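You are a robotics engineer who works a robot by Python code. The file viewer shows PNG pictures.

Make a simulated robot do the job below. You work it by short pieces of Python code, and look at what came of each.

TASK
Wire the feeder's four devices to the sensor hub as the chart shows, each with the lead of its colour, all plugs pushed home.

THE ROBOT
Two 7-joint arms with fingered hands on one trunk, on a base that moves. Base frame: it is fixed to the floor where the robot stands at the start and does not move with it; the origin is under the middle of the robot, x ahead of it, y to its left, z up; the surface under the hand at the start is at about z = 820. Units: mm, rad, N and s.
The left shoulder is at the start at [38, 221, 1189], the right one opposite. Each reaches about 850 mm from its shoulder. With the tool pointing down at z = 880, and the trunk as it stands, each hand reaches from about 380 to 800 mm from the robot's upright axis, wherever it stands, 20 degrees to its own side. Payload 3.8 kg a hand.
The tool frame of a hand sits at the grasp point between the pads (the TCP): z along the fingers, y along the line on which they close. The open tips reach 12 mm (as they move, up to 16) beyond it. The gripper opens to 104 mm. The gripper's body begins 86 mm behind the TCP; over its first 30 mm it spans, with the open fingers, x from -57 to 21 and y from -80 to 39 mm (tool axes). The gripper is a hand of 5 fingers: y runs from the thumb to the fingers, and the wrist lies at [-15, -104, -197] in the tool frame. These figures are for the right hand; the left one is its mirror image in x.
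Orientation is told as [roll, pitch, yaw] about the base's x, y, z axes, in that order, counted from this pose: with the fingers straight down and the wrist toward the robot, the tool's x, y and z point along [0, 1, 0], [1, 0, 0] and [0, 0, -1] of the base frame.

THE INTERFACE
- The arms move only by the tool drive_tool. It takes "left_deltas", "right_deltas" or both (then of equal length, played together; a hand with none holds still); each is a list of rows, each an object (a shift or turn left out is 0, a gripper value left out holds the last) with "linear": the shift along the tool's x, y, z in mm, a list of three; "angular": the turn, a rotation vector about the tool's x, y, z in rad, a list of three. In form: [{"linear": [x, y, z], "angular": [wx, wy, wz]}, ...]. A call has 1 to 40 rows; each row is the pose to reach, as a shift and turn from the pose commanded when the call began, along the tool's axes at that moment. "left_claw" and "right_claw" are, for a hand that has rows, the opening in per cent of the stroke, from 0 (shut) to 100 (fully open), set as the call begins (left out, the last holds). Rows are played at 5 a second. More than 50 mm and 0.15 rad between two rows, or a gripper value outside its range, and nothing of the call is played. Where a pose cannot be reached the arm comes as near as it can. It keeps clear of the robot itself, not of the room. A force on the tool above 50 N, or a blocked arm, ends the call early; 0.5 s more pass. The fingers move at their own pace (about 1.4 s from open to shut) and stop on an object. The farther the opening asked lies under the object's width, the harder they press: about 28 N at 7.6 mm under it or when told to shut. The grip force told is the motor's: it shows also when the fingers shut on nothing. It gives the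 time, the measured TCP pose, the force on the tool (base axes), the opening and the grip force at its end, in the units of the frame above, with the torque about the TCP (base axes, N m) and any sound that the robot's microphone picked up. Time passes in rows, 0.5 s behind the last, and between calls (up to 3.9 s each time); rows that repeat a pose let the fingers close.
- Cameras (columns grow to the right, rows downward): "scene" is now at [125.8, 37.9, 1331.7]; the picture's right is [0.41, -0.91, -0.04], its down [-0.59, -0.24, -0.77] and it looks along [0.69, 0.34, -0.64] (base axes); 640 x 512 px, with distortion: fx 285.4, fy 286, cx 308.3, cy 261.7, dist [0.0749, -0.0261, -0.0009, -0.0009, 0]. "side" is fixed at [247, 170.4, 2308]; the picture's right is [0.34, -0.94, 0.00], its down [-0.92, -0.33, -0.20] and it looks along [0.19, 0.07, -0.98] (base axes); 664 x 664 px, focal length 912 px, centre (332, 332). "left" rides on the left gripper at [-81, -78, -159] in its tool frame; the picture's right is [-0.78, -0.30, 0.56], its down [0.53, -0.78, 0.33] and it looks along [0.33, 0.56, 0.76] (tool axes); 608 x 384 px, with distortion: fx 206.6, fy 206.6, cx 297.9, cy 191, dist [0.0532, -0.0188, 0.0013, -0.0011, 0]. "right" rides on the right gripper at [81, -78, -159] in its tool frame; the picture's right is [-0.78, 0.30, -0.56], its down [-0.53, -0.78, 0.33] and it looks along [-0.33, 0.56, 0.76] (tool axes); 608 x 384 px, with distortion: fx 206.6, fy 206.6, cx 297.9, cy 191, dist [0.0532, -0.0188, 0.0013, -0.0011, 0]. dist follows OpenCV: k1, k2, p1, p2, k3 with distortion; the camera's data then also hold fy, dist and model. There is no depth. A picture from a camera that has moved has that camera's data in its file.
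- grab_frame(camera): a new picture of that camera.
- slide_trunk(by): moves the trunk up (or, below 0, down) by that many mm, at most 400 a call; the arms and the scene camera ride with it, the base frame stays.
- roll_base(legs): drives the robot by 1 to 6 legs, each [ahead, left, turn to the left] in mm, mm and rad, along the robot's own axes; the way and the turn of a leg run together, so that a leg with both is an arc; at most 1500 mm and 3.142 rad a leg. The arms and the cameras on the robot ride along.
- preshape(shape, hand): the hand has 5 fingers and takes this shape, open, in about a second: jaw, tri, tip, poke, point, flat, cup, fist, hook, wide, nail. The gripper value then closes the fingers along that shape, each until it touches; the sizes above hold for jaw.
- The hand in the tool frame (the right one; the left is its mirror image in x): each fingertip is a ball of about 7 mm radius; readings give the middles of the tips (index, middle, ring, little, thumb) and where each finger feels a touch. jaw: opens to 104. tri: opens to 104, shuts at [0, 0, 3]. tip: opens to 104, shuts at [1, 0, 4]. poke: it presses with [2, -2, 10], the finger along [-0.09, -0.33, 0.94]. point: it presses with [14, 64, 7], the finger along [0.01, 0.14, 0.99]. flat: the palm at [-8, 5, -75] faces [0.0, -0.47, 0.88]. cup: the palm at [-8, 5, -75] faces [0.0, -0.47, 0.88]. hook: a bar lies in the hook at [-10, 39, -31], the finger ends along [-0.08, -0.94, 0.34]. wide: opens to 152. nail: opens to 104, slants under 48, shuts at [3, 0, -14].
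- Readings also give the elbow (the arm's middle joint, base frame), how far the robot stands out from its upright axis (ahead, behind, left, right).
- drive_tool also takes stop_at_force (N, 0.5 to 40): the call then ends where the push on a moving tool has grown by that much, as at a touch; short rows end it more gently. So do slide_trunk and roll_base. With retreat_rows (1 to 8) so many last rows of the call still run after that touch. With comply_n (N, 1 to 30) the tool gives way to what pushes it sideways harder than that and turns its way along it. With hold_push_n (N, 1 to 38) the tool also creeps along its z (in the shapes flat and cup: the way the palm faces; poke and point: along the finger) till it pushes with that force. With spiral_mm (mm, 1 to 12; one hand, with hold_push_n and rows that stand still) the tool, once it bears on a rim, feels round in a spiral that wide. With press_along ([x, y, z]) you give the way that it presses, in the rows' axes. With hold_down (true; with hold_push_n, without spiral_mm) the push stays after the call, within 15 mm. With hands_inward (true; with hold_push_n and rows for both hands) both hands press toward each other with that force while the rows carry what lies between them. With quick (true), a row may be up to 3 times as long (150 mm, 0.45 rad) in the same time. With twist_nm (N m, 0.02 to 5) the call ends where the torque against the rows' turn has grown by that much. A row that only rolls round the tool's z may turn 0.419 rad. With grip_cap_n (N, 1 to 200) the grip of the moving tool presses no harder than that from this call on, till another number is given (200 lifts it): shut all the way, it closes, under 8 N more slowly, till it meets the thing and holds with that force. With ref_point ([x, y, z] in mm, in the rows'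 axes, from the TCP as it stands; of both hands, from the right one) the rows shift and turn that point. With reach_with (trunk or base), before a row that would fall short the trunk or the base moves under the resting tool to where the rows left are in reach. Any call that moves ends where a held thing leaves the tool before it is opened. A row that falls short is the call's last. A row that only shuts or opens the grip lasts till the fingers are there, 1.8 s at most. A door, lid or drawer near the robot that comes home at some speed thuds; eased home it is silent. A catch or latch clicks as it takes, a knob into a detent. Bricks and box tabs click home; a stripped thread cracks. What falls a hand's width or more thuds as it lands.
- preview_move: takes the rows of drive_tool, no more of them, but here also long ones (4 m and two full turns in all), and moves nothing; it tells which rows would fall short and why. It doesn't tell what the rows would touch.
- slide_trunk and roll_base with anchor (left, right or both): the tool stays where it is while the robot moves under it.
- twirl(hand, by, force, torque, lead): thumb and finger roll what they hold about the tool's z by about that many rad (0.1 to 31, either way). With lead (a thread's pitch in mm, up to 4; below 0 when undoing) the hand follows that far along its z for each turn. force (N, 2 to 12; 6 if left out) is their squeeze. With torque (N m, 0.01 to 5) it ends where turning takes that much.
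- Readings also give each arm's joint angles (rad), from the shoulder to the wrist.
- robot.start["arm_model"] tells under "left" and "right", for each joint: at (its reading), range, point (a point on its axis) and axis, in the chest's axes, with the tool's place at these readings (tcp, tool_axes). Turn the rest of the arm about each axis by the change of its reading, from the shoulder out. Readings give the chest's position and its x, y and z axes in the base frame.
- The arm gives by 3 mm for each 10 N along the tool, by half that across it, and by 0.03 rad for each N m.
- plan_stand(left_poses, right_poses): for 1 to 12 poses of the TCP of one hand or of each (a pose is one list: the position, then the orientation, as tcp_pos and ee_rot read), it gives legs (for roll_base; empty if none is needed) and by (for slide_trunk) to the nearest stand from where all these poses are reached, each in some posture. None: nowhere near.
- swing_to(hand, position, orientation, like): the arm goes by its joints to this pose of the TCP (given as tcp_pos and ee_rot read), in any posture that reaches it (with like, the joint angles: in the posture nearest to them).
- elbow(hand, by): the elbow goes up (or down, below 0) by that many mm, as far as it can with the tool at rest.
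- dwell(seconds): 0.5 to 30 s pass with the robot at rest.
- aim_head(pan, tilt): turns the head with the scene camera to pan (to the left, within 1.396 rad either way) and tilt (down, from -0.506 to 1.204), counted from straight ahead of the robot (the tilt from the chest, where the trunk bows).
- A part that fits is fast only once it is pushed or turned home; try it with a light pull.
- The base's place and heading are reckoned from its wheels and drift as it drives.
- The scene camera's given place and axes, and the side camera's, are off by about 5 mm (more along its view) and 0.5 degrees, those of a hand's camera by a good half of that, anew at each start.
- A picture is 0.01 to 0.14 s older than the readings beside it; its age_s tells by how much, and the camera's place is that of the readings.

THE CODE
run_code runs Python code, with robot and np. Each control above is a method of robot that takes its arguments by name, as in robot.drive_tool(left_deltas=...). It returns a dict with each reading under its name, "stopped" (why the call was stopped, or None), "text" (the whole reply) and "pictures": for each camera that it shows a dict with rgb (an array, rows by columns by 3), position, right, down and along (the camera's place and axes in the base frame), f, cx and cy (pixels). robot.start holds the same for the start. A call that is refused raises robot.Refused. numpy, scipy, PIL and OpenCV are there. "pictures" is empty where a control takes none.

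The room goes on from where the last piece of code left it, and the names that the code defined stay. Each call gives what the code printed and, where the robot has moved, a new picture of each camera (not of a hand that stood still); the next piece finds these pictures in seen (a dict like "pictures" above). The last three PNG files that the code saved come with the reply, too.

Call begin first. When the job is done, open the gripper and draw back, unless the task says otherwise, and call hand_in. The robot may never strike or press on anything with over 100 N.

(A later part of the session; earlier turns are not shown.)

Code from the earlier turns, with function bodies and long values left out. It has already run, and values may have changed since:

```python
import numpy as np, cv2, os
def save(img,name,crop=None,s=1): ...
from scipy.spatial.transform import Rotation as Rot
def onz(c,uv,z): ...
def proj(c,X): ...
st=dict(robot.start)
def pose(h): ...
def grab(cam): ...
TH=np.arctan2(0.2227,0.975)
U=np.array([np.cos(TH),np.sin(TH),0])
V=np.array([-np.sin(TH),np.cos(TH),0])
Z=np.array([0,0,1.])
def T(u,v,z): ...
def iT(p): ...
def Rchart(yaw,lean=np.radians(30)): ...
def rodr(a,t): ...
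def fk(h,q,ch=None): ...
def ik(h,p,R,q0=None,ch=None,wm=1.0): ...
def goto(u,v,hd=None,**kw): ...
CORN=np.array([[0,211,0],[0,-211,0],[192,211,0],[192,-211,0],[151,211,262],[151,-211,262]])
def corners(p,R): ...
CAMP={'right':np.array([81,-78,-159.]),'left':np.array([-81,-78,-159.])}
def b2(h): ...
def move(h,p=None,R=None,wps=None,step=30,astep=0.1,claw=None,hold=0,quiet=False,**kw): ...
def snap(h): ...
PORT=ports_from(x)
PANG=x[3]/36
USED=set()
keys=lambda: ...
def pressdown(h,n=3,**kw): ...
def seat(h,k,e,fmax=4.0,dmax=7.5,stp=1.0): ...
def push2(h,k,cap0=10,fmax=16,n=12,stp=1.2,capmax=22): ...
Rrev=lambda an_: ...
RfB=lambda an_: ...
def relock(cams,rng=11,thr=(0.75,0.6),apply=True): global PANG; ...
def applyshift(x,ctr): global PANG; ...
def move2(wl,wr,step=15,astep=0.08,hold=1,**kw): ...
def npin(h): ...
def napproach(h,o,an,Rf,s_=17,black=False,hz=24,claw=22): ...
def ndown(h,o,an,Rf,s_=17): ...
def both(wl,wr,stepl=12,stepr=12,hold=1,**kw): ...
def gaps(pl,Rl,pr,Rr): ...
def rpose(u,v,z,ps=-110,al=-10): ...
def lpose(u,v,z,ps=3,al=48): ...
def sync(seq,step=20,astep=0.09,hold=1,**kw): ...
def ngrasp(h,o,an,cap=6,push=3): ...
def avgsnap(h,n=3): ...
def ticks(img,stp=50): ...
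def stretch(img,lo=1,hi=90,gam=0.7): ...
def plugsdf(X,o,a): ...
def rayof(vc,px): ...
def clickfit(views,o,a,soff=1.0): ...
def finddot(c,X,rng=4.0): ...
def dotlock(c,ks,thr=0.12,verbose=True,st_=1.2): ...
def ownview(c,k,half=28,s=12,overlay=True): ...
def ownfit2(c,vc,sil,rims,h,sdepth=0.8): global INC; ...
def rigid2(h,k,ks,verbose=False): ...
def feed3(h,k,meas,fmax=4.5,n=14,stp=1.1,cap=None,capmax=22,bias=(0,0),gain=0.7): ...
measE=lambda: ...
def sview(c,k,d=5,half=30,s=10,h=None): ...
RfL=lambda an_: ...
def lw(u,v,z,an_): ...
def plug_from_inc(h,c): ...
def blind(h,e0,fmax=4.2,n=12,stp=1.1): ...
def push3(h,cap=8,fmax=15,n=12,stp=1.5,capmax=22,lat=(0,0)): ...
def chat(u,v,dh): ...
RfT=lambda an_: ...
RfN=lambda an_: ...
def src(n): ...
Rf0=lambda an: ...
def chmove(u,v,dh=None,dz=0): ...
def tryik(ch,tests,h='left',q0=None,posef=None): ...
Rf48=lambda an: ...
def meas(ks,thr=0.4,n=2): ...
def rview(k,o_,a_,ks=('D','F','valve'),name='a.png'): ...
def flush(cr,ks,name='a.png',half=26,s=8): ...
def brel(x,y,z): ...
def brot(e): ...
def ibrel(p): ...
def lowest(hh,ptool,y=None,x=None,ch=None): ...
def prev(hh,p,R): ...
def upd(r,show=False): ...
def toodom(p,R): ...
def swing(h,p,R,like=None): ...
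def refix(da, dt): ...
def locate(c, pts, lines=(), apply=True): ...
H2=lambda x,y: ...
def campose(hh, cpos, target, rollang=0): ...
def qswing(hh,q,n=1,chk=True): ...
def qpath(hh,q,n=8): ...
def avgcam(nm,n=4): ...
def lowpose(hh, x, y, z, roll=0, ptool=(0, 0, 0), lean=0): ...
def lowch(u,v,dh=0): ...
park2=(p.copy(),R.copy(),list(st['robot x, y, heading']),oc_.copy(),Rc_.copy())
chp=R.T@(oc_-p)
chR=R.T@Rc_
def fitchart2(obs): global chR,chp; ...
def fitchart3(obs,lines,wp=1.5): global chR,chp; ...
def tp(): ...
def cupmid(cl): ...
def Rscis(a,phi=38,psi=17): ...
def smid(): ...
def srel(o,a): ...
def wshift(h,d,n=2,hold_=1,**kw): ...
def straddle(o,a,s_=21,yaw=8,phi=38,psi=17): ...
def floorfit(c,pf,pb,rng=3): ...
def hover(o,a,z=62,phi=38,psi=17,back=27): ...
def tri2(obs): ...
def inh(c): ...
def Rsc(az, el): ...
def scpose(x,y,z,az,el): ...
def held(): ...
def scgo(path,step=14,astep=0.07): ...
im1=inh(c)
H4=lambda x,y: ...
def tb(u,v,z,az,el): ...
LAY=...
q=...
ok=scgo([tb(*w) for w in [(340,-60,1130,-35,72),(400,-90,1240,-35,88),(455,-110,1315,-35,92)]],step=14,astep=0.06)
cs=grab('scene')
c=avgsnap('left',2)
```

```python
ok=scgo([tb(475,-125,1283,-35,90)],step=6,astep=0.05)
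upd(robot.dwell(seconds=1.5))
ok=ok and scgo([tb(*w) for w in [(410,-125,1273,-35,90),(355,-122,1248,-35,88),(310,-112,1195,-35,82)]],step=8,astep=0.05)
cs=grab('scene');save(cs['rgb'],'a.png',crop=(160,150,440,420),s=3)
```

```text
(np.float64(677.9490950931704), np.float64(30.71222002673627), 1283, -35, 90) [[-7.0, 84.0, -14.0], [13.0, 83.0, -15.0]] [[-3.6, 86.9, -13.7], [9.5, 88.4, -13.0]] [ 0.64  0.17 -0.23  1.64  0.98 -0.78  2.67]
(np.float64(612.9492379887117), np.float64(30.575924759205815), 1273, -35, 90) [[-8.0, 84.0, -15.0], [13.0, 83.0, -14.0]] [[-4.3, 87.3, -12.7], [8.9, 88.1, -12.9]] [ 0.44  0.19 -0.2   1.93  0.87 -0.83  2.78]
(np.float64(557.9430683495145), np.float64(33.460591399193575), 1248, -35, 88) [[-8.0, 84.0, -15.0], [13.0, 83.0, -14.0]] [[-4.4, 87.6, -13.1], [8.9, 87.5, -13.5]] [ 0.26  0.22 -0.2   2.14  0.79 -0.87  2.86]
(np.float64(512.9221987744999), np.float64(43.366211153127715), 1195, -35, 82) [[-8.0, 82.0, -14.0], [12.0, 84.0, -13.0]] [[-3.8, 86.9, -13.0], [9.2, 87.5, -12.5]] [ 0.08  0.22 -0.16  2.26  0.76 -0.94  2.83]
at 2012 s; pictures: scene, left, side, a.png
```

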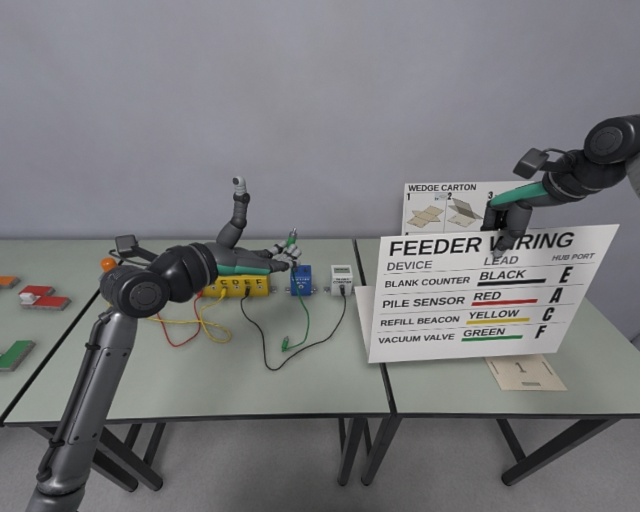

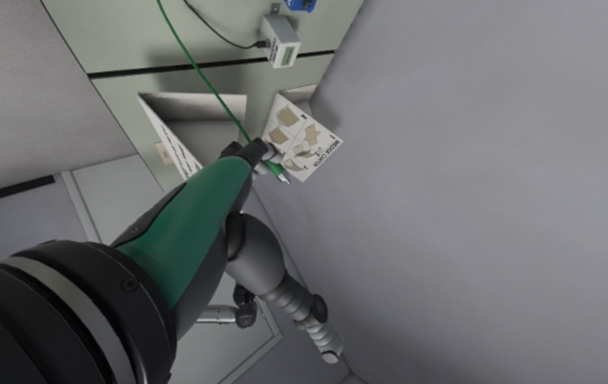

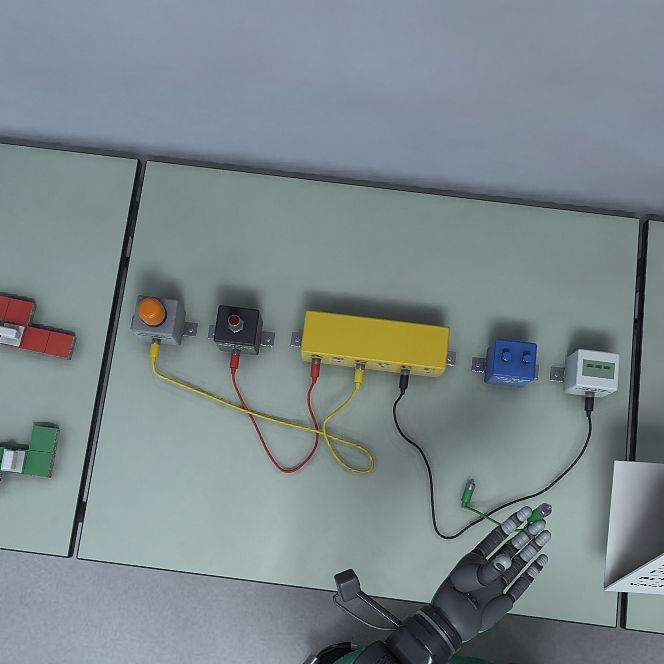

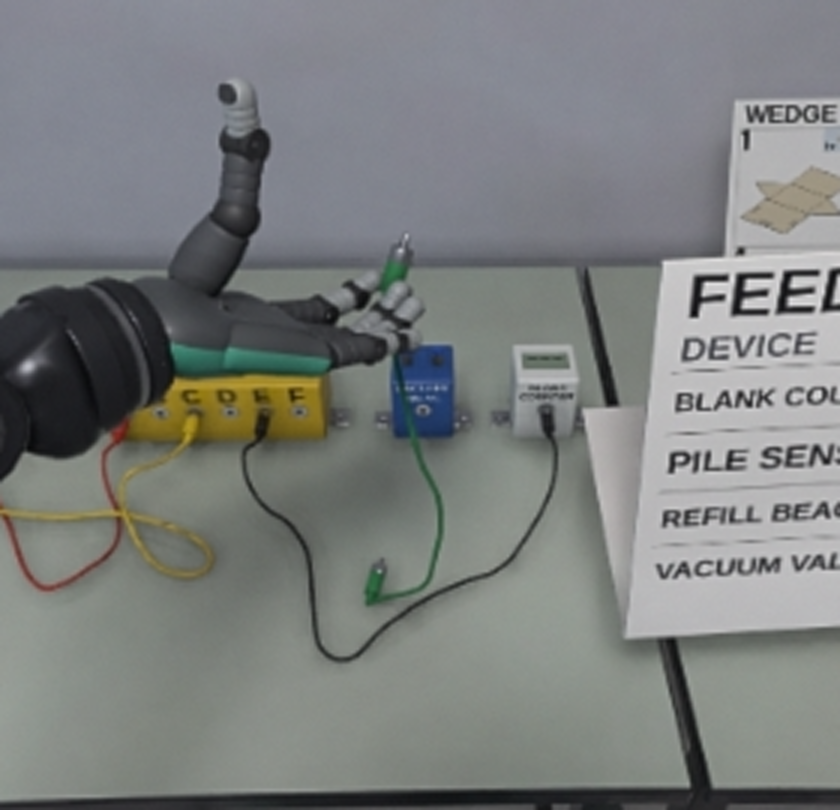

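```python
ok=scgo([tb(*w) for w in [(295,-100,1140,-35,76),(290,-50,1075,-35,66),(300,5,1005,-32,54),(340,20,940,-28,42),(385,5,885,-25,32),(415,-20,852,-22,24)]],step=9,astep=0.05)
cs=grab('scene');save(cs['rgb'],'a.png',crop=(160,190,440,420),s=3);b2('left')
```

```text
(np.float64(497.8970695471577), np.float64(55.33473201836689), 1140, -35, 76) [[-8.0, 82.0, -14.0], [12.0, 84.0, -13.0]] [[-3.6, 87.3, -13.0], [9.3, 88.7, -13.2]] [-0.01  0.23 -0.14  2.24  0.77 -0.96  2.77]
(np.float64(492.79223802563746), np.float64(105.32413784737123), 1075, -35, 66) [[-8.0, 83.0, -15.0], [12.0, 84.0, -13.0]] [[-3.9, 88.1, -12.8], [8.8, 88.4, -12.5]] [-0.04  0.31 -0.07  2.16  0.85 -1.05  2.74]
(np.float64(502.6768892768746), np.float64(160.34498543845638), 1005, -32, 54) [[-8.0, 82.0, -14.0], [12.0, 84.0, -13.0]] [[-3.4, 87.0, -12.0], [8.9, 88.3, -12.7]] [ 0.03  0.36 -0.06  1.98  0.82 -1.14  2.74]
(np.float64(542.6453485871114), np.float64(175.4288264733502), 940, -28, 42) [[-8.0, 82.0, -14.0], [12.0, 84.0, -13.0]] [[-4.3, 87.6, -13.2], [8.4, 88.1, -13.0]] [ 0.24  0.27 -0.14  1.65  0.65 -1.21  2.77]
(np.float64(587.6767024134745), np.float64(160.52321771138077), 885, -25, 32) [[-8.0, 82.0, -14.0], [12.0, 84.0, -13.0]] [[-4.6, 86.5, -12.9], [8.5, 87.7, -13.2]] [ 0.52  0.15 -0.24  1.17  0.51 -1.18  2.81]
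(np.float64(617.7290577184286), np.float64(135.58617817929527), 852, -22, 24) [[-8.0, 82.0, -15.0], [12.0, 84.0, -13.0]] [[-3.9, 87.7, -12.8], [8.6, 87.4, -12.8]] [ 0.87 -0.   -0.28  0.52  0.44 -1.03  2.81]
L t2027 p [466.3 -33.2 915.9] F [-0.4  0.2  0.3] open 152.0 g 0.0 elb [  49.   56. 1203.] q [ 0.87 -0.01 -0.28  0.52  0.44 -1.03  2.81]
at 2027 s; pictures: scene, left, side, a.png
```

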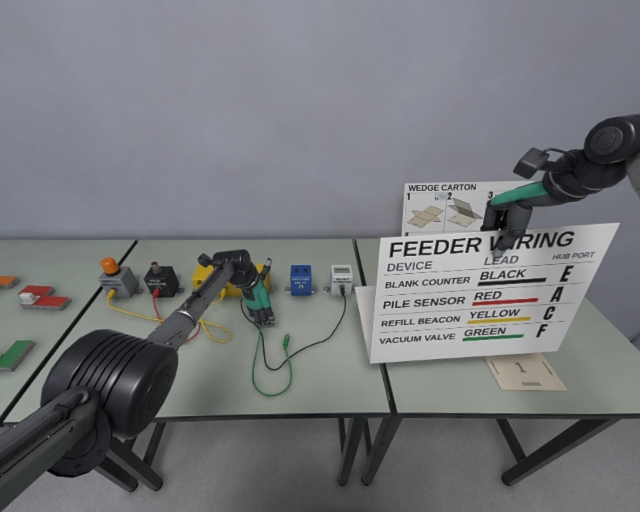

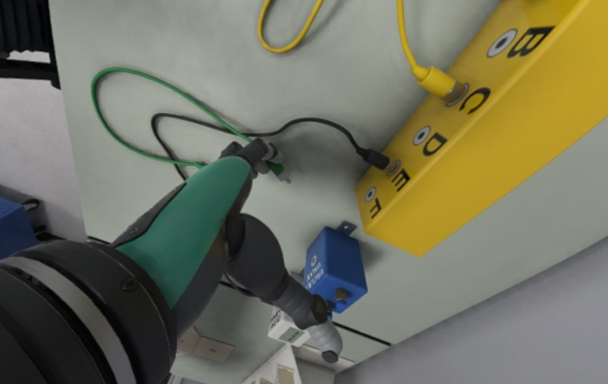

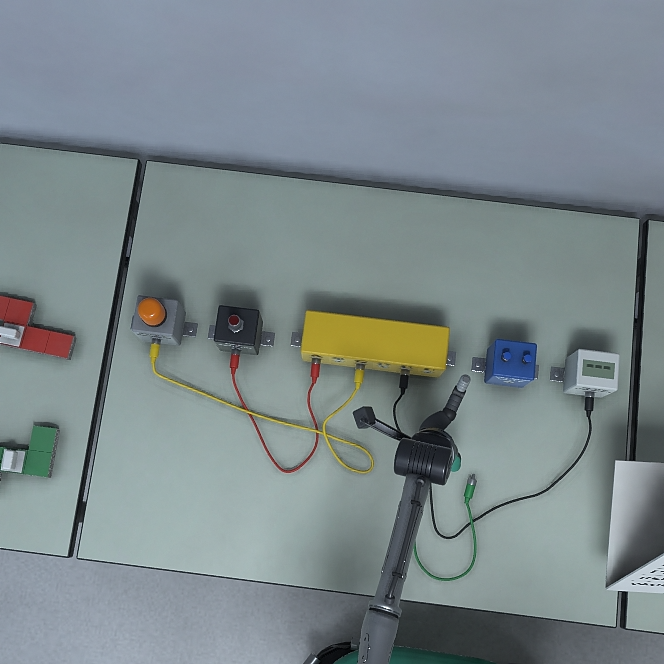

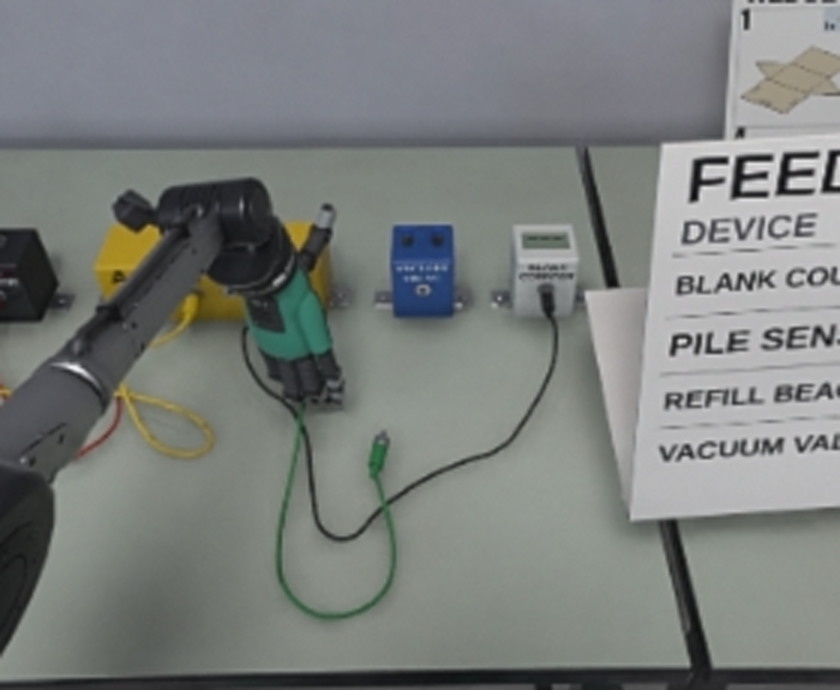

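```python
r=wshift('left',-Z*22-V*14,n=10,hold_=0,stop_at_force=2.5);print(iT(smid()),r.get('left_touch'))
wshift('left',Z*2,n=1)
r=upd(robot.preshape(shape='cup',hand='left'));print(r.get('left_touch'),r.get('heard'))
r=wshift('left',Z*20,n=4);r=wshift('left',Z*110-U*50+V*40,n=6);b2('left')
cs=grab('scene');save(cs['rgb'],'a.png',crop=(160,190,440,420),s=3)
```

```text
! left hand out of reach, approached as far as the arm can: row 10 (row 10: the arm is stretched; short by 4.0 mm and 0.0 rad)
[412.73 -33.32 832.63] [[-3.7, 87.2, -12.9], [9.1, 87.6, -13.3], None, None, None]
[None, [7.4, 107.2, -9.6], None, None, None] None
L t2035 p [ 414.8   -5.5 1028.5] F [ 0.3 -0.2  0.2] open 59.6 g 0.0 elb [  -7.  111. 1150.] q [ 0.61  0.18 -0.28  1.33  0.48 -1.51  3.01]
at 2036 s; pictures: scene, left, side, a.png
```

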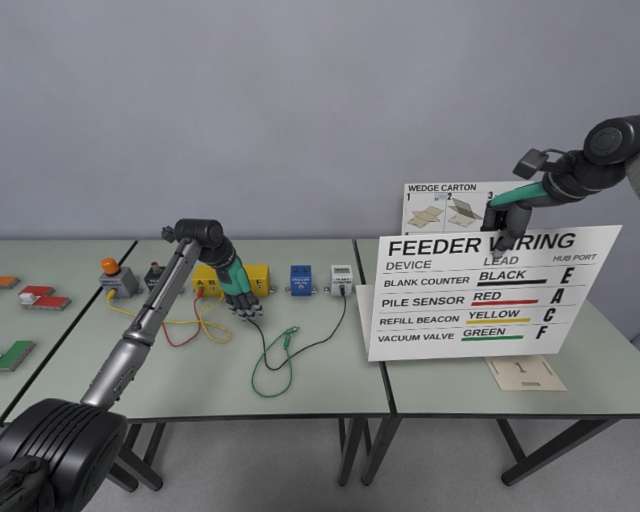

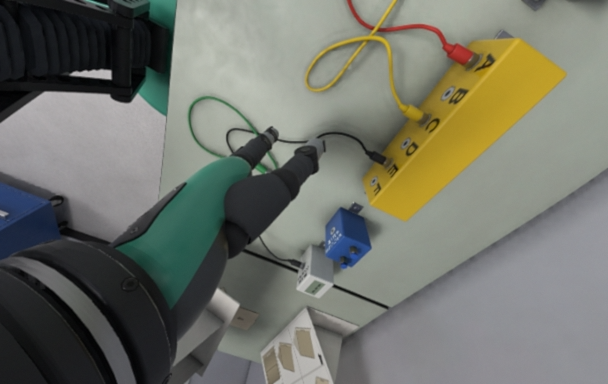

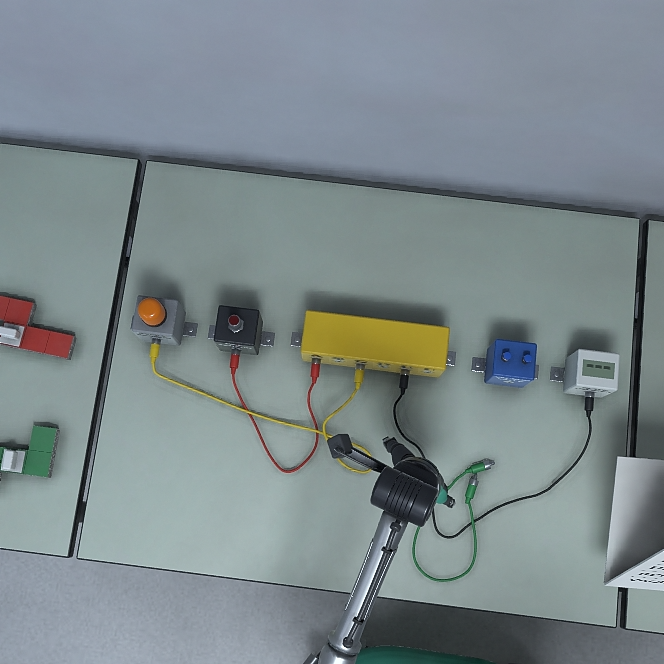

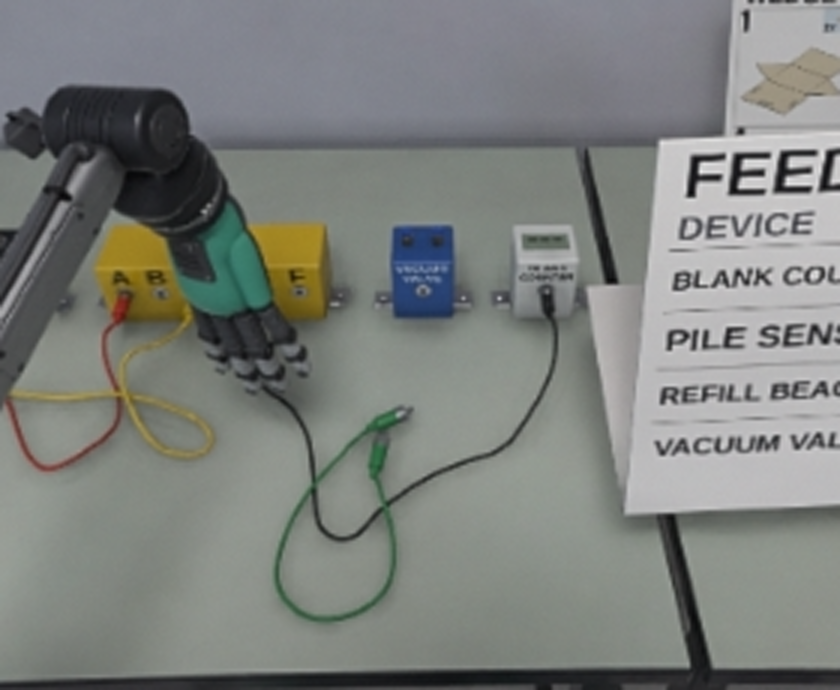

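```python
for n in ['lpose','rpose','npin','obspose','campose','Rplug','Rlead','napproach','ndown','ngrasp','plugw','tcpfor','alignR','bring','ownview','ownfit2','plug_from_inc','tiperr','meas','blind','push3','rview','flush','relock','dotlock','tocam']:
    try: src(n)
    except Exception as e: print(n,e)
print(Rf48,Rf0)
print({k_:iT(v).round(1).tolist() for k_,v in PORT.items()},PANG,USED)
```

```text
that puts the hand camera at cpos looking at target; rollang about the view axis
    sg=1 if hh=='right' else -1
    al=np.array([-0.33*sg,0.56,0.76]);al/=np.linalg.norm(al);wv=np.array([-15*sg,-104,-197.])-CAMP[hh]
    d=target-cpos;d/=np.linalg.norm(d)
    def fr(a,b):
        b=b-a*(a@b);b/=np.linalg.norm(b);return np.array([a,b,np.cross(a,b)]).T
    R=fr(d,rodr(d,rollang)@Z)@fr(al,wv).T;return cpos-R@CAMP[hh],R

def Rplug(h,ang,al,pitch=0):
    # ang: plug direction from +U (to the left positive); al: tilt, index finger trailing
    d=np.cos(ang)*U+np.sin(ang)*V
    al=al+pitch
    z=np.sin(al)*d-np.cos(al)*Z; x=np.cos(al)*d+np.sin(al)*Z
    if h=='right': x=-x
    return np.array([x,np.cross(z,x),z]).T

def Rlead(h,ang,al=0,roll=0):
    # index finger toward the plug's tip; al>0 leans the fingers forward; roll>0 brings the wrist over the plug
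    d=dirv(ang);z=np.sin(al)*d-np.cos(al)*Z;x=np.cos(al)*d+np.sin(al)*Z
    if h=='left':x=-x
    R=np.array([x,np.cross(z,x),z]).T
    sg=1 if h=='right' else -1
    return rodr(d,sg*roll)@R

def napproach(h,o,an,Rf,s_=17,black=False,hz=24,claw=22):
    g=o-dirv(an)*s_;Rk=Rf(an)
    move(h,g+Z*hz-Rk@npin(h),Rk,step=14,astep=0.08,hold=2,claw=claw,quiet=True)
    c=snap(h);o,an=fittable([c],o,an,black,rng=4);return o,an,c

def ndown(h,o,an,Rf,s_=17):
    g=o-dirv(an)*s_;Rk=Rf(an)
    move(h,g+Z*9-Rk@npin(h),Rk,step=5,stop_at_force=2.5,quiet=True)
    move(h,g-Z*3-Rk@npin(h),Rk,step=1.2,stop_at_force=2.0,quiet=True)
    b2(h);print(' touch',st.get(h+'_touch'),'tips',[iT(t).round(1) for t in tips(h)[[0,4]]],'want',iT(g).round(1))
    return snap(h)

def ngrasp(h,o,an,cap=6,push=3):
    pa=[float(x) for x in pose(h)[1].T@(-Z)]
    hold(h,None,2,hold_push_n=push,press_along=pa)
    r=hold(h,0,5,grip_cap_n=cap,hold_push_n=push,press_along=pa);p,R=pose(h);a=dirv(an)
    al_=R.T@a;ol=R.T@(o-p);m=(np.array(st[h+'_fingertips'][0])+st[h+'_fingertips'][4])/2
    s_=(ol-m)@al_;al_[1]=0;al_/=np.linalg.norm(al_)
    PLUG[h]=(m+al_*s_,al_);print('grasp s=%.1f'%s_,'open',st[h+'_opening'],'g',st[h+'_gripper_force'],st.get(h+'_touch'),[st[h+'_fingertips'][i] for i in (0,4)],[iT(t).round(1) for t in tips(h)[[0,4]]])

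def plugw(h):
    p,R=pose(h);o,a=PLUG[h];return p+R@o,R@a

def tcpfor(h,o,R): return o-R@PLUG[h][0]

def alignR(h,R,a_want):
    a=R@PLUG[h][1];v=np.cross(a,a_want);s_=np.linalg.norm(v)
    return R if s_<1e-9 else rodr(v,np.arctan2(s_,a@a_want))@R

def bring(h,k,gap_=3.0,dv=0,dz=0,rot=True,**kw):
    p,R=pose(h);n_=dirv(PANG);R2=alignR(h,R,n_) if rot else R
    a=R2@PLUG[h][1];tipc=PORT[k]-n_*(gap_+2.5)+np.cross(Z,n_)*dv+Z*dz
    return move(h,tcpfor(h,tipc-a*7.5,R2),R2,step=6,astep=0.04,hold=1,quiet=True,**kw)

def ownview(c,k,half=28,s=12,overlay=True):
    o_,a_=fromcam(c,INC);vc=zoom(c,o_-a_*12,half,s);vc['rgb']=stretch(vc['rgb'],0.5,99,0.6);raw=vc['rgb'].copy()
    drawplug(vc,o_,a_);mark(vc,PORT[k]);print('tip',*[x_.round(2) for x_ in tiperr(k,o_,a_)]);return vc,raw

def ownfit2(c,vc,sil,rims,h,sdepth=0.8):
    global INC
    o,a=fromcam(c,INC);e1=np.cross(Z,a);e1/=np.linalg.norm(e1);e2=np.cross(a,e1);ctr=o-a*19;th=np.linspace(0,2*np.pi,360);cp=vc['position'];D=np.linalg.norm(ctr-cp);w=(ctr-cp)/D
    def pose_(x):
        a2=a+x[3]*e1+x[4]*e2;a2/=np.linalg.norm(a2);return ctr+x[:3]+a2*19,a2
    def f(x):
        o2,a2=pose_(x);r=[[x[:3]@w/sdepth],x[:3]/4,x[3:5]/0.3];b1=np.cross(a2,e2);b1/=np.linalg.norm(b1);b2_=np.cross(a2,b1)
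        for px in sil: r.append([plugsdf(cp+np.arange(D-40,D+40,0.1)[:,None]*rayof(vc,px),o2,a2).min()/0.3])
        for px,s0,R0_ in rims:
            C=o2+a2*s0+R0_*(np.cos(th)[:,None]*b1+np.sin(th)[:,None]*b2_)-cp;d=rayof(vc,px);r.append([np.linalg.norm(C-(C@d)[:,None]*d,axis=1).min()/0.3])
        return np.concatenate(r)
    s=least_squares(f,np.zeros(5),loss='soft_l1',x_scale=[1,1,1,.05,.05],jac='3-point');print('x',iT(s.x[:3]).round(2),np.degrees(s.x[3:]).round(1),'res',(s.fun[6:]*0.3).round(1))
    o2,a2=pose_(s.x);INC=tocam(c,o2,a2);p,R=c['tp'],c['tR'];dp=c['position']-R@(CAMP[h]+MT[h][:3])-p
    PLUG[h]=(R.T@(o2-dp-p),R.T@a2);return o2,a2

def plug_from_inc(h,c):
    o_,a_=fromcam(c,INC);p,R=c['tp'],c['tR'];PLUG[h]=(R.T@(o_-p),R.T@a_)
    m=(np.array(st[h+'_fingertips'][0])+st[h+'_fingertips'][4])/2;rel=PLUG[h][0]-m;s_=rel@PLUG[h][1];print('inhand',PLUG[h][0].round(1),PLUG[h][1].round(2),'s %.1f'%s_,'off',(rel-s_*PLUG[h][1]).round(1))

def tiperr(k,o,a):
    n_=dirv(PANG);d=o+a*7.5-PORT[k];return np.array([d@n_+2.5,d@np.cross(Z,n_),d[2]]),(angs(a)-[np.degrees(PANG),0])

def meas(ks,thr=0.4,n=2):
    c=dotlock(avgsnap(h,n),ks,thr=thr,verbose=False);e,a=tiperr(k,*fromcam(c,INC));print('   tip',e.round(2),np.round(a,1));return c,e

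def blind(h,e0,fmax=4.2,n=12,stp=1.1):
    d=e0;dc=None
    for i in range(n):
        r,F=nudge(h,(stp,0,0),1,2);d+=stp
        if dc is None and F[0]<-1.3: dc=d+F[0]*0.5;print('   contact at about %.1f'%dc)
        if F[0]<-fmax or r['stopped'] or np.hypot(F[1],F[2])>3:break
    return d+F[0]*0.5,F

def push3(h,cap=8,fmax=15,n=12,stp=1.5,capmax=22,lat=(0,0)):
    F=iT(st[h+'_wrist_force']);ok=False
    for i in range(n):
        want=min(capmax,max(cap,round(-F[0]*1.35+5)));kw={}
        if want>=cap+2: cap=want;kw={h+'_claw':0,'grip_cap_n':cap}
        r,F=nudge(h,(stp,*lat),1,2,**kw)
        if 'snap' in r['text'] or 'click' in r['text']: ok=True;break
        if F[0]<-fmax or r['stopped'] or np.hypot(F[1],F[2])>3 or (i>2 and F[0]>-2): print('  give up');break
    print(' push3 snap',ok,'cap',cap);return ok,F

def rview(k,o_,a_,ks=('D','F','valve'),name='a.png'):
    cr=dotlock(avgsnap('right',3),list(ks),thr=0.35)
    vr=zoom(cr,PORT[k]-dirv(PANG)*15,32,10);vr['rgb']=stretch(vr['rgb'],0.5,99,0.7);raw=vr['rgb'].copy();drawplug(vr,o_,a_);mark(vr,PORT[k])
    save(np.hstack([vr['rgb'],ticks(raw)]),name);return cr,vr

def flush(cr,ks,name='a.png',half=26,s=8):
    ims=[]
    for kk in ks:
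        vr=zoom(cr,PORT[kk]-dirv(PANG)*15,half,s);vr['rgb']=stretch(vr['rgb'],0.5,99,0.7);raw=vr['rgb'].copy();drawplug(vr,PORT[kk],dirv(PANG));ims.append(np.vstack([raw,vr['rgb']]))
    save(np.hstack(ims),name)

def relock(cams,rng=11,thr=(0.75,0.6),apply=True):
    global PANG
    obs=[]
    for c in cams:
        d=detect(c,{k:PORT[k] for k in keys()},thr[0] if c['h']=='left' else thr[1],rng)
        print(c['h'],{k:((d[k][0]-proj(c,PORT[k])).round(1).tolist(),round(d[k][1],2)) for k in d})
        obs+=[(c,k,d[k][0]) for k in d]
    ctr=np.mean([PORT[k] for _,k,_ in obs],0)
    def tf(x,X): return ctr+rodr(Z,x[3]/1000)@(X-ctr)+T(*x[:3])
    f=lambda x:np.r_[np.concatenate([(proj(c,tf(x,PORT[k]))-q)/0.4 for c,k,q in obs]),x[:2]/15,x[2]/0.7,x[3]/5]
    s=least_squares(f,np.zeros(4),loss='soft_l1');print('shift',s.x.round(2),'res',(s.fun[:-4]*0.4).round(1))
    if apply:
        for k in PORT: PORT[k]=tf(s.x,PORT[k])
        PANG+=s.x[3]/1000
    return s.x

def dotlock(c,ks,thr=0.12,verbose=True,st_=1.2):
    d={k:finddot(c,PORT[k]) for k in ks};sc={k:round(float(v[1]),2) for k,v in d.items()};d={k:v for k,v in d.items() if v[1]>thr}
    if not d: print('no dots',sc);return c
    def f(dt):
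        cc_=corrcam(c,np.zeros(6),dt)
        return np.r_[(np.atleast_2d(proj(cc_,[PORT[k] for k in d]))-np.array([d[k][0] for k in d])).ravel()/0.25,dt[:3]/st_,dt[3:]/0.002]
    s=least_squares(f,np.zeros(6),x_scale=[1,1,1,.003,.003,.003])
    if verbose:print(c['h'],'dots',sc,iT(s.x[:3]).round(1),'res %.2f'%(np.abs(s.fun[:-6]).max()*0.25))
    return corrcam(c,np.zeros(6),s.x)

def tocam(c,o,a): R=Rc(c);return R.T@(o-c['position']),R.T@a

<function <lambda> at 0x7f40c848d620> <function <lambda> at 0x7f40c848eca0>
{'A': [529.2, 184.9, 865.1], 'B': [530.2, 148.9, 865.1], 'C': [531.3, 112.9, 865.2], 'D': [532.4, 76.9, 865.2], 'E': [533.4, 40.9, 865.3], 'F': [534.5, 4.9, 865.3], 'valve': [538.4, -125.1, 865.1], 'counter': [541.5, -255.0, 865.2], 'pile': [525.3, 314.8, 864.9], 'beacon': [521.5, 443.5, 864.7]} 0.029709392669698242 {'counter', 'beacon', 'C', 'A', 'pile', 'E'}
at 2036 s; pictures: none, as the robot has not moved
```

```python
cs=grab('scene');cr=snap('right');c2=grab('side')
p,R=pose('right');Xc=np.array([p+R@(chp+chR@c_) for c_ in CORN])
def drawc(c,s,crop=None):
    im=cv2.resize(c['rgb'],None,fx=s,fy=s,interpolation=cv2.INTER_CUBIC)
    for i,q in enumerate(proj(c,Xc)):
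        if np.abs(q).max()<3000:
            q=tuple(np.round((q+0.5)*s-0.5).astype(int));cv2.drawMarker(im,q,(255,0,255),cv2.MARKER_CROSS,11,1);cv2.putText(im,str(i),q,0,0.5,(255,0,0))
    return im
save(drawc(cs,2),'a.png');save(drawc(cr,2),'b.png');save(drawc(c2,2),'c.png',crop=(900,700,1328,1328))
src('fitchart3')
```

```text
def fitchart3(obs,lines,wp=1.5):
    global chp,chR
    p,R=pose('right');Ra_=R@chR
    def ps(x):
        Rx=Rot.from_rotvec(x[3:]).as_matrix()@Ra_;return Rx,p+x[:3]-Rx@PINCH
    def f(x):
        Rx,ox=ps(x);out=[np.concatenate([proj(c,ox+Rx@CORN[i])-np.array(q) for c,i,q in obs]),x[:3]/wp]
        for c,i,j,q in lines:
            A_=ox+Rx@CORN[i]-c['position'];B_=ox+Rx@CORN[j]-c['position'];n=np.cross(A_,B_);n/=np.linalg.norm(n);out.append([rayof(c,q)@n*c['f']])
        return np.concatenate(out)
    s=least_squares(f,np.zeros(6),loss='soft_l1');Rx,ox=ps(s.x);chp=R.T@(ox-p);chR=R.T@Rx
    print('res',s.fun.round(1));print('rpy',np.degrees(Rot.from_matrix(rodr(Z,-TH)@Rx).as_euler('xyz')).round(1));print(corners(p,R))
at 2037 s; pictures: a.png, b.png, c.png
```

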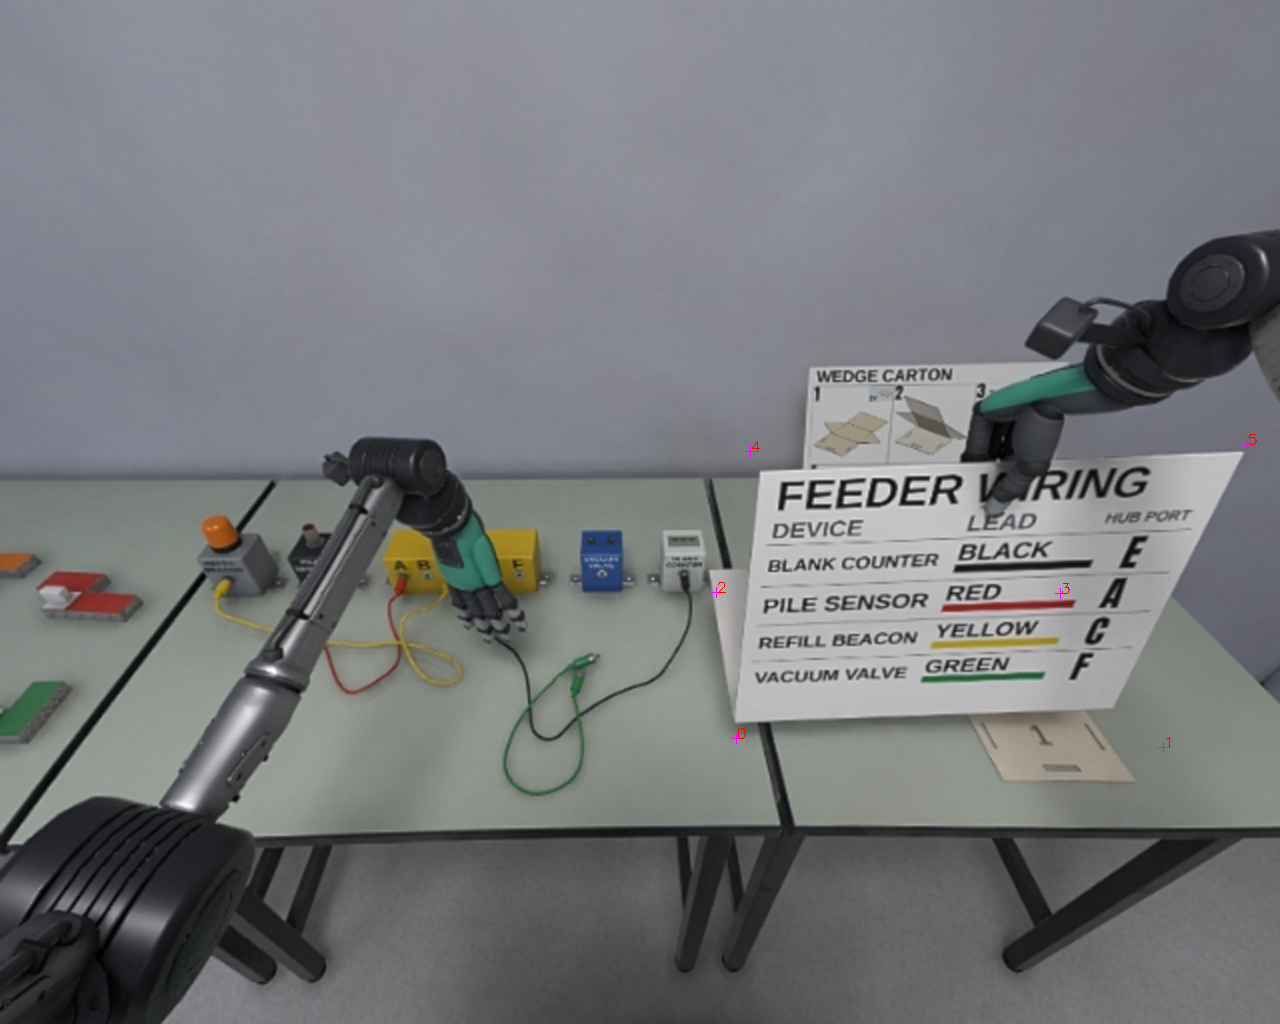

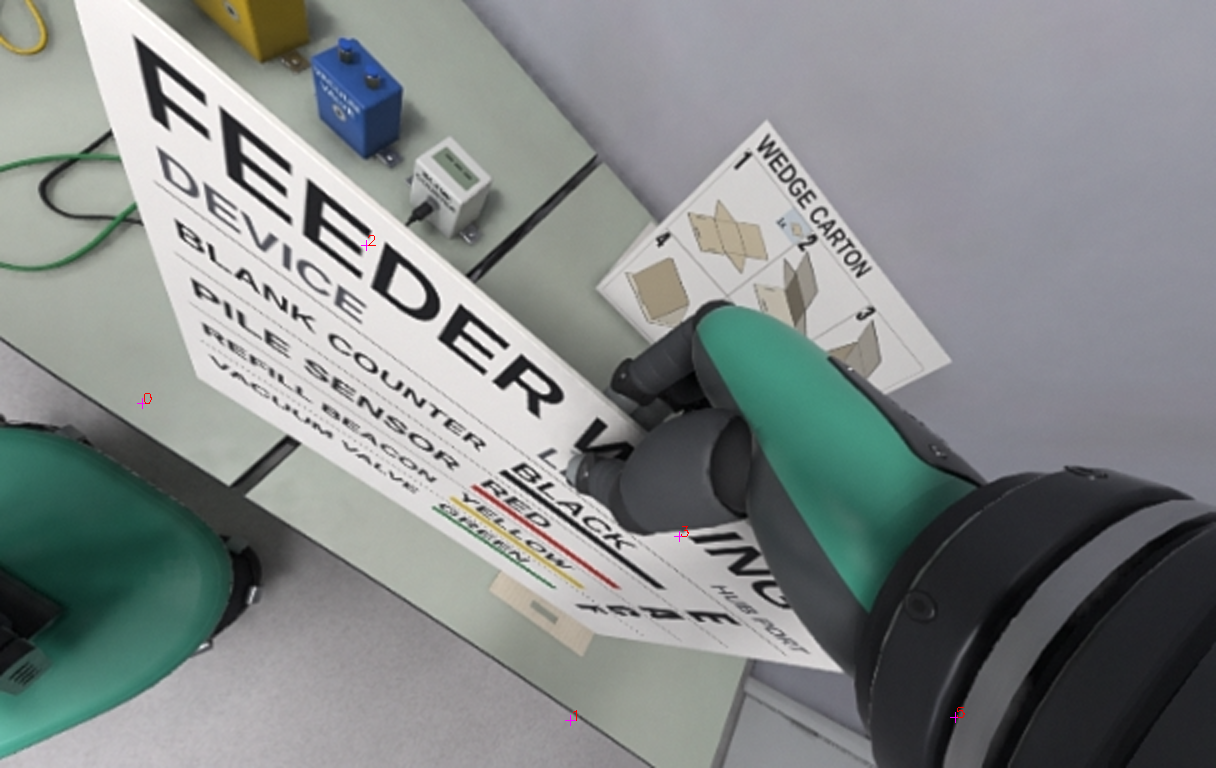

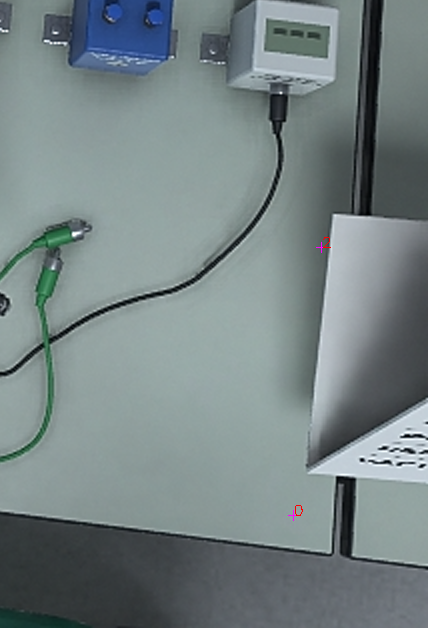

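```python
fitchart2([(cs,0,H2(736,722)),(cs,1,H2(1113,708)),(cs,2,H2(710,570)),(cs,4,H2(760,472)),(cs,5,H2(1243,451)),(cr,0,H2(197,376)),(cr,1,H2(594,635))])
print(chp,chR,np.degrees(Rot.from_matrix(Rchart(0).T@ (chR.T)).as_rotvec()))
p,R=pose('right');print('hand lean',np.degrees(np.arcsin(-(R[:,1])[2])))
oc_,Rc_=park2[3],park2[4];print([iT(oc_+Rc_@c_).round().tolist() for c_ in CORN])
for nm,px in (('blank FL',(1003,780)),('blank FR',(1134,781)),('blankL',(971,717)),('FRmid',(779,826)),('FLright',(793,826))): print(nm,iT(onz(cs,H2(*px),821)).round())
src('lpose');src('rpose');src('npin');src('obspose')
```

```text
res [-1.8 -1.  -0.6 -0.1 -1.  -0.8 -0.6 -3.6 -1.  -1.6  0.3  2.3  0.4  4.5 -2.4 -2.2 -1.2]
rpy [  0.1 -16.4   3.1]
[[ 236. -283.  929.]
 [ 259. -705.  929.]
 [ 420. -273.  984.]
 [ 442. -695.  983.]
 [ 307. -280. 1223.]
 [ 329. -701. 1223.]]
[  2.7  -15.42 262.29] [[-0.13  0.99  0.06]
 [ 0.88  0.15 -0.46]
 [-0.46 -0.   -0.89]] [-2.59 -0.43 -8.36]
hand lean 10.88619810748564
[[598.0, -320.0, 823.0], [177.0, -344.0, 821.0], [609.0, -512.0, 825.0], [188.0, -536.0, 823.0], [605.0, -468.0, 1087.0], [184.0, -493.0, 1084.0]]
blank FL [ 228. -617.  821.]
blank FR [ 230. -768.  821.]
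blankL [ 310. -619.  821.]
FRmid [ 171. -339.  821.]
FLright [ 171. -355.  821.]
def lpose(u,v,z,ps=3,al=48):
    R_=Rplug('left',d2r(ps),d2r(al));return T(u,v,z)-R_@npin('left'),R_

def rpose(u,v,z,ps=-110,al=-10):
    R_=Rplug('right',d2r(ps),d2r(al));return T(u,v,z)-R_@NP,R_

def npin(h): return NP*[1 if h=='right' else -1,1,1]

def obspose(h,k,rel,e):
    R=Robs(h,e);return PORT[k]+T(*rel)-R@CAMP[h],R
at 2037 s; pictures: none, as the robot has not moved
```

```python
ocp=oc_+U*8-V*10;ocp[2]=820.5;Rcp=rodr(Z,TH-np.radians(88))
Rh=Rcp@chR.T;ph=ocp-Rh@chp;print(iT(ph),[iT(ocp+Rcp@c_).round().tolist() for c_ in CORN])
ch=chmove(-110,-150);q=np.array(st['right_joint angles']);p0,R0_=pose('right');p0=p0+U*93
from scipy.spatial.transform import Slerp
sl=Slerp([0,1],Rot.from_matrix([R0_,Rh]))
for t in np.linspace(0,1,6):
    pt_=p0+(ph+Z*90-p0)*t;Rt=sl(t).as_matrix();q,e1,e2,m=ik('right',pt_,Rt,q,ch,wm=0.3);print(q.round(2),round(e1,1),round(m,2),corners(pt_,Rt)[:4].tolist())
q,e1,e2,m=ik('right',ph,Rh,q,ch,wm=0.3);print(q.round(2),e1,m)
q=np.array(st['left_joint angles']);p0,R0_=pose('left');p1,R1=lpose(300,170,1050,0,48);sl=Slerp([0,1],Rot.from_matrix([R0_,R1]))
for t in np.linspace(0,1,6):
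    pt_=p0+(p1-p0)*t;Rt=sl(t).as_matrix();q,e1,e2,m=ik('left',pt_,Rt,q,wm=0.3);print(q.round(2),round(e1,1),round(m,2),iT(pt_+Rt@[9,110,-24]).round())
```

```text
[ 401.06 -476.74 1046.2 ] [[607.0, -335.0, 820.0], [185.0, -350.0, 820.0], [613.0, -527.0, 820.0], [192.0, -542.0, 820.0], [612.0, -486.0, 1082.0], [190.0, -501.0, 1082.0]]
[ 0.83  0.95 -0.47  1.63  1.1  -1.56  0.15] 0.0 0.45 [[329.0, -283.0, 929.0], [352.0, -705.0, 929.0], [513.0, -273.0, 984.0], [535.0, -695.0, 983.0]]
[ 0.89  1.   -0.6   1.65  1.08 -1.55  0.52] 0.0 0.45 [[386.0, -255.0, 932.0], [277.0, -662.0, 915.0], [566.0, -305.0, 976.0], [456.0, -712.0, 960.0]]
[ 0.97  1.03 -0.75  1.65  1.07 -1.57  0.88] 0.0 0.44 [[449.0, -246.0, 932.0], [218.0, -598.0, 907.0], [606.0, -352.0, 965.0], [375.0, -704.0, 940.0]]
[ 1.09  1.05 -0.94  1.63  1.11 -1.6   1.23] 0.0 0.41 [[511.0, -258.0, 929.0], [181.0, -519.0, 904.0], [628.0, -408.0, 950.0], [298.0, -670.0, 925.0]]
[ 1.21  1.05 -1.11  1.6   1.17 -1.63  1.57] 0.0 0.38 [[565.0, -289.0, 922.0], [169.0, -434.0, 906.0], [631.0, -469.0, 931.0], [235.0, -614.0, 915.0]]
[ 1.31  1.04 -1.26  1.56  1.26 -1.65  1.89] 0.0 0.36 [[607.0, -335.0, 910.0], [185.0, -350.0, 910.0], [613.0, -527.0, 911.0], [192.0, -542.0, 911.0]]
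[ 1.23  1.02 -1.4   1.51  1.22 -1.44  1.92] 0.0004521852792361094 0.5683808702156397
[ 0.58  0.06 -0.13  1.33  0.33 -1.55  2.9 ] 0.0 0.1 [337.   9. 948.]
[ 0.53 -0.12  0.22  1.43  0.22 -1.66  2.95] 0.0 0.06 [311.   6. 959.]
[ 0.57 -0.28  0.55  1.51  0.11 -1.76  3.  ] 0.0 0.0 [295.   5. 979.]
[ 0.75 -0.4   0.96  1.54 -0.04 -1.84  3.  ] 6.6 0.0 [ 290.   12. 1005.]
[ 1.06 -0.4   1.44  1.52 -0.28 -1.88  3.  ] 16.0 0.0 [ 293.   29. 1035.]
[ 1.58 -0.3   2.12  1.67 -0.74 -1.71  2.86] 0.0 0.1 [ 301.   60. 1065.]
at 2037 s; pictures: none, as the robot has not moved
```

```python
q=np.array(st['left_joint angles']);wps=[scpose(*tb(*w)) for w in [(330,80,1000,-60,10),(320,150,1010,-120,-5),(320,170,1020,-180,-25),(320,170,1030,-235,-30)]]+[lpose(320,170,1050,0,48)]
okk=True
for p1,R1 in wps:
    q,e1,e2,m=ik('left',p1,R1,q,wm=0.3);P=fk('left',q)[2];print(q.round(2),round(e1,1),round(m,2),iT(P[5]).round(),iT(p1+R1@CAMP['left']).round());okk&=e1<1 and m>0.1
if okk:
    for p1,R1 in wps:
        r=move('left',p1,R1,step=30,astep=0.13,quiet=True)
        if r['stopped'] or r['short']:break
    upd(robot.preshape(shape='nail',hand='left'));b2('left')
```

```text
[ 0.94  0.52 -0.79  1.19  1.08 -1.67  2.53] 0.0 0.34 [ 344.   86. 1263.] [ 426.  124. 1207.]
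[ 1.12  0.78 -1.23  1.46  1.15 -1.67  1.69] 0.0 0.34 [ 298.   83. 1263.] [ 380.   43. 1208.]
[ 0.84  1.26 -1.15  1.96  0.85 -1.12  0.86] 0.0 0.55 [ 168.  155. 1235.] [ 193.   65. 1184.]
[ 0.93  1.31 -1.2   1.54  1.79 -0.86 -0.87] 0.0 0.97 [ 210.  301. 1230.] [ 153.  225. 1183.]
[ 0.56  1.24 -0.87  1.59  2.19 -0.55 -2.2 ] 0.0 0.68 [ 196.  275. 1186.] [ 160.  248. 1089.]
L t2048 p [ 331.2  170.3 1043. ] F [0.2 0.  0.2] open 94.3 g 0.0 elb [-129.  319. 1234.] q [ 0.27  1.08 -0.42  1.59  1.86 -0.71 -2.04]
at 2049 s; pictures: scene, left, side
```

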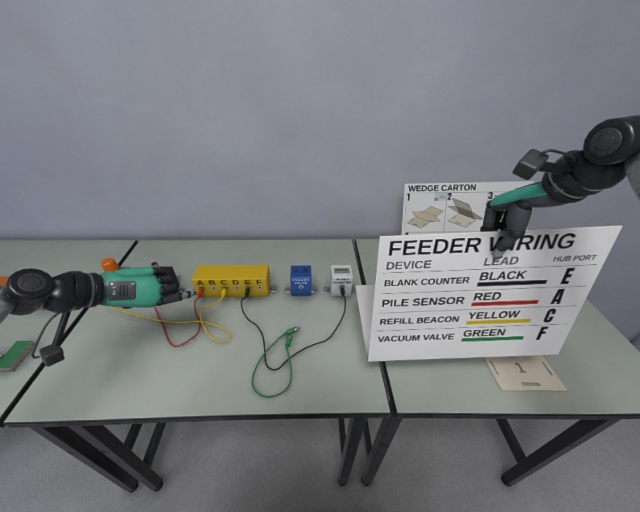

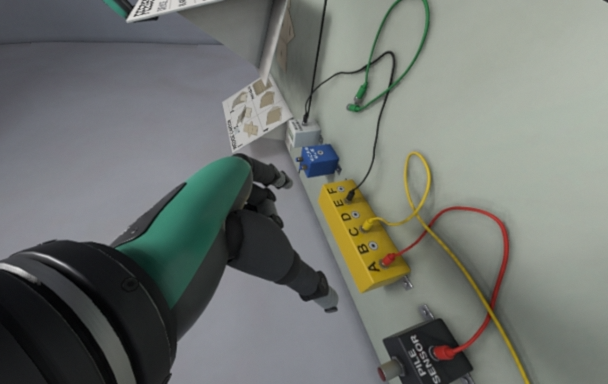

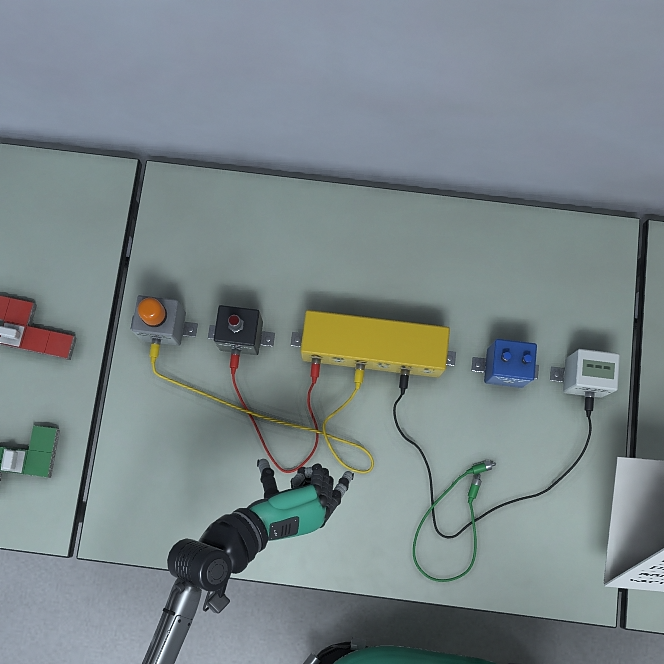

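```python
x,y,h0=st['robot x, y, heading'];goto(-110,-150,hd=h0)
move('right',ph+Z*95,Rh,step=12,astep=0.05,hold=2)
upd(robot.aim_head(pan=-0.3,tilt=0.75))
cs=grab('scene');cr=snap('right')
p,R=pose('right');Xc=np.array([p+R@(chp+chR@c_) for c_ in CORN])
save(drawc(cs,2),'a.png');save(drawc(cr,2),'b.png')
```

```text
> right_touch: [[6.8, 1.3, 3.9], [-10.6, -0.5, 2.9], [-27.2, -1.1, -1.2], -, [-0.6, -2.7, 3.1]]
  > stops so far: 1
base [-107.1  -149.02    0.  ] 0.229461141427295
R t2060 p [ 399.7 -476.8 1143. ] F [-0.   0.6 -2.4] open 0.0 g 27.5 elb [  77. -573. 1254.] q [ 0.86  0.82 -0.56  1.56  0.87 -1.94  1.74]
at 2063 s; pictures: scene, right, left, side, a.png, b.png
```

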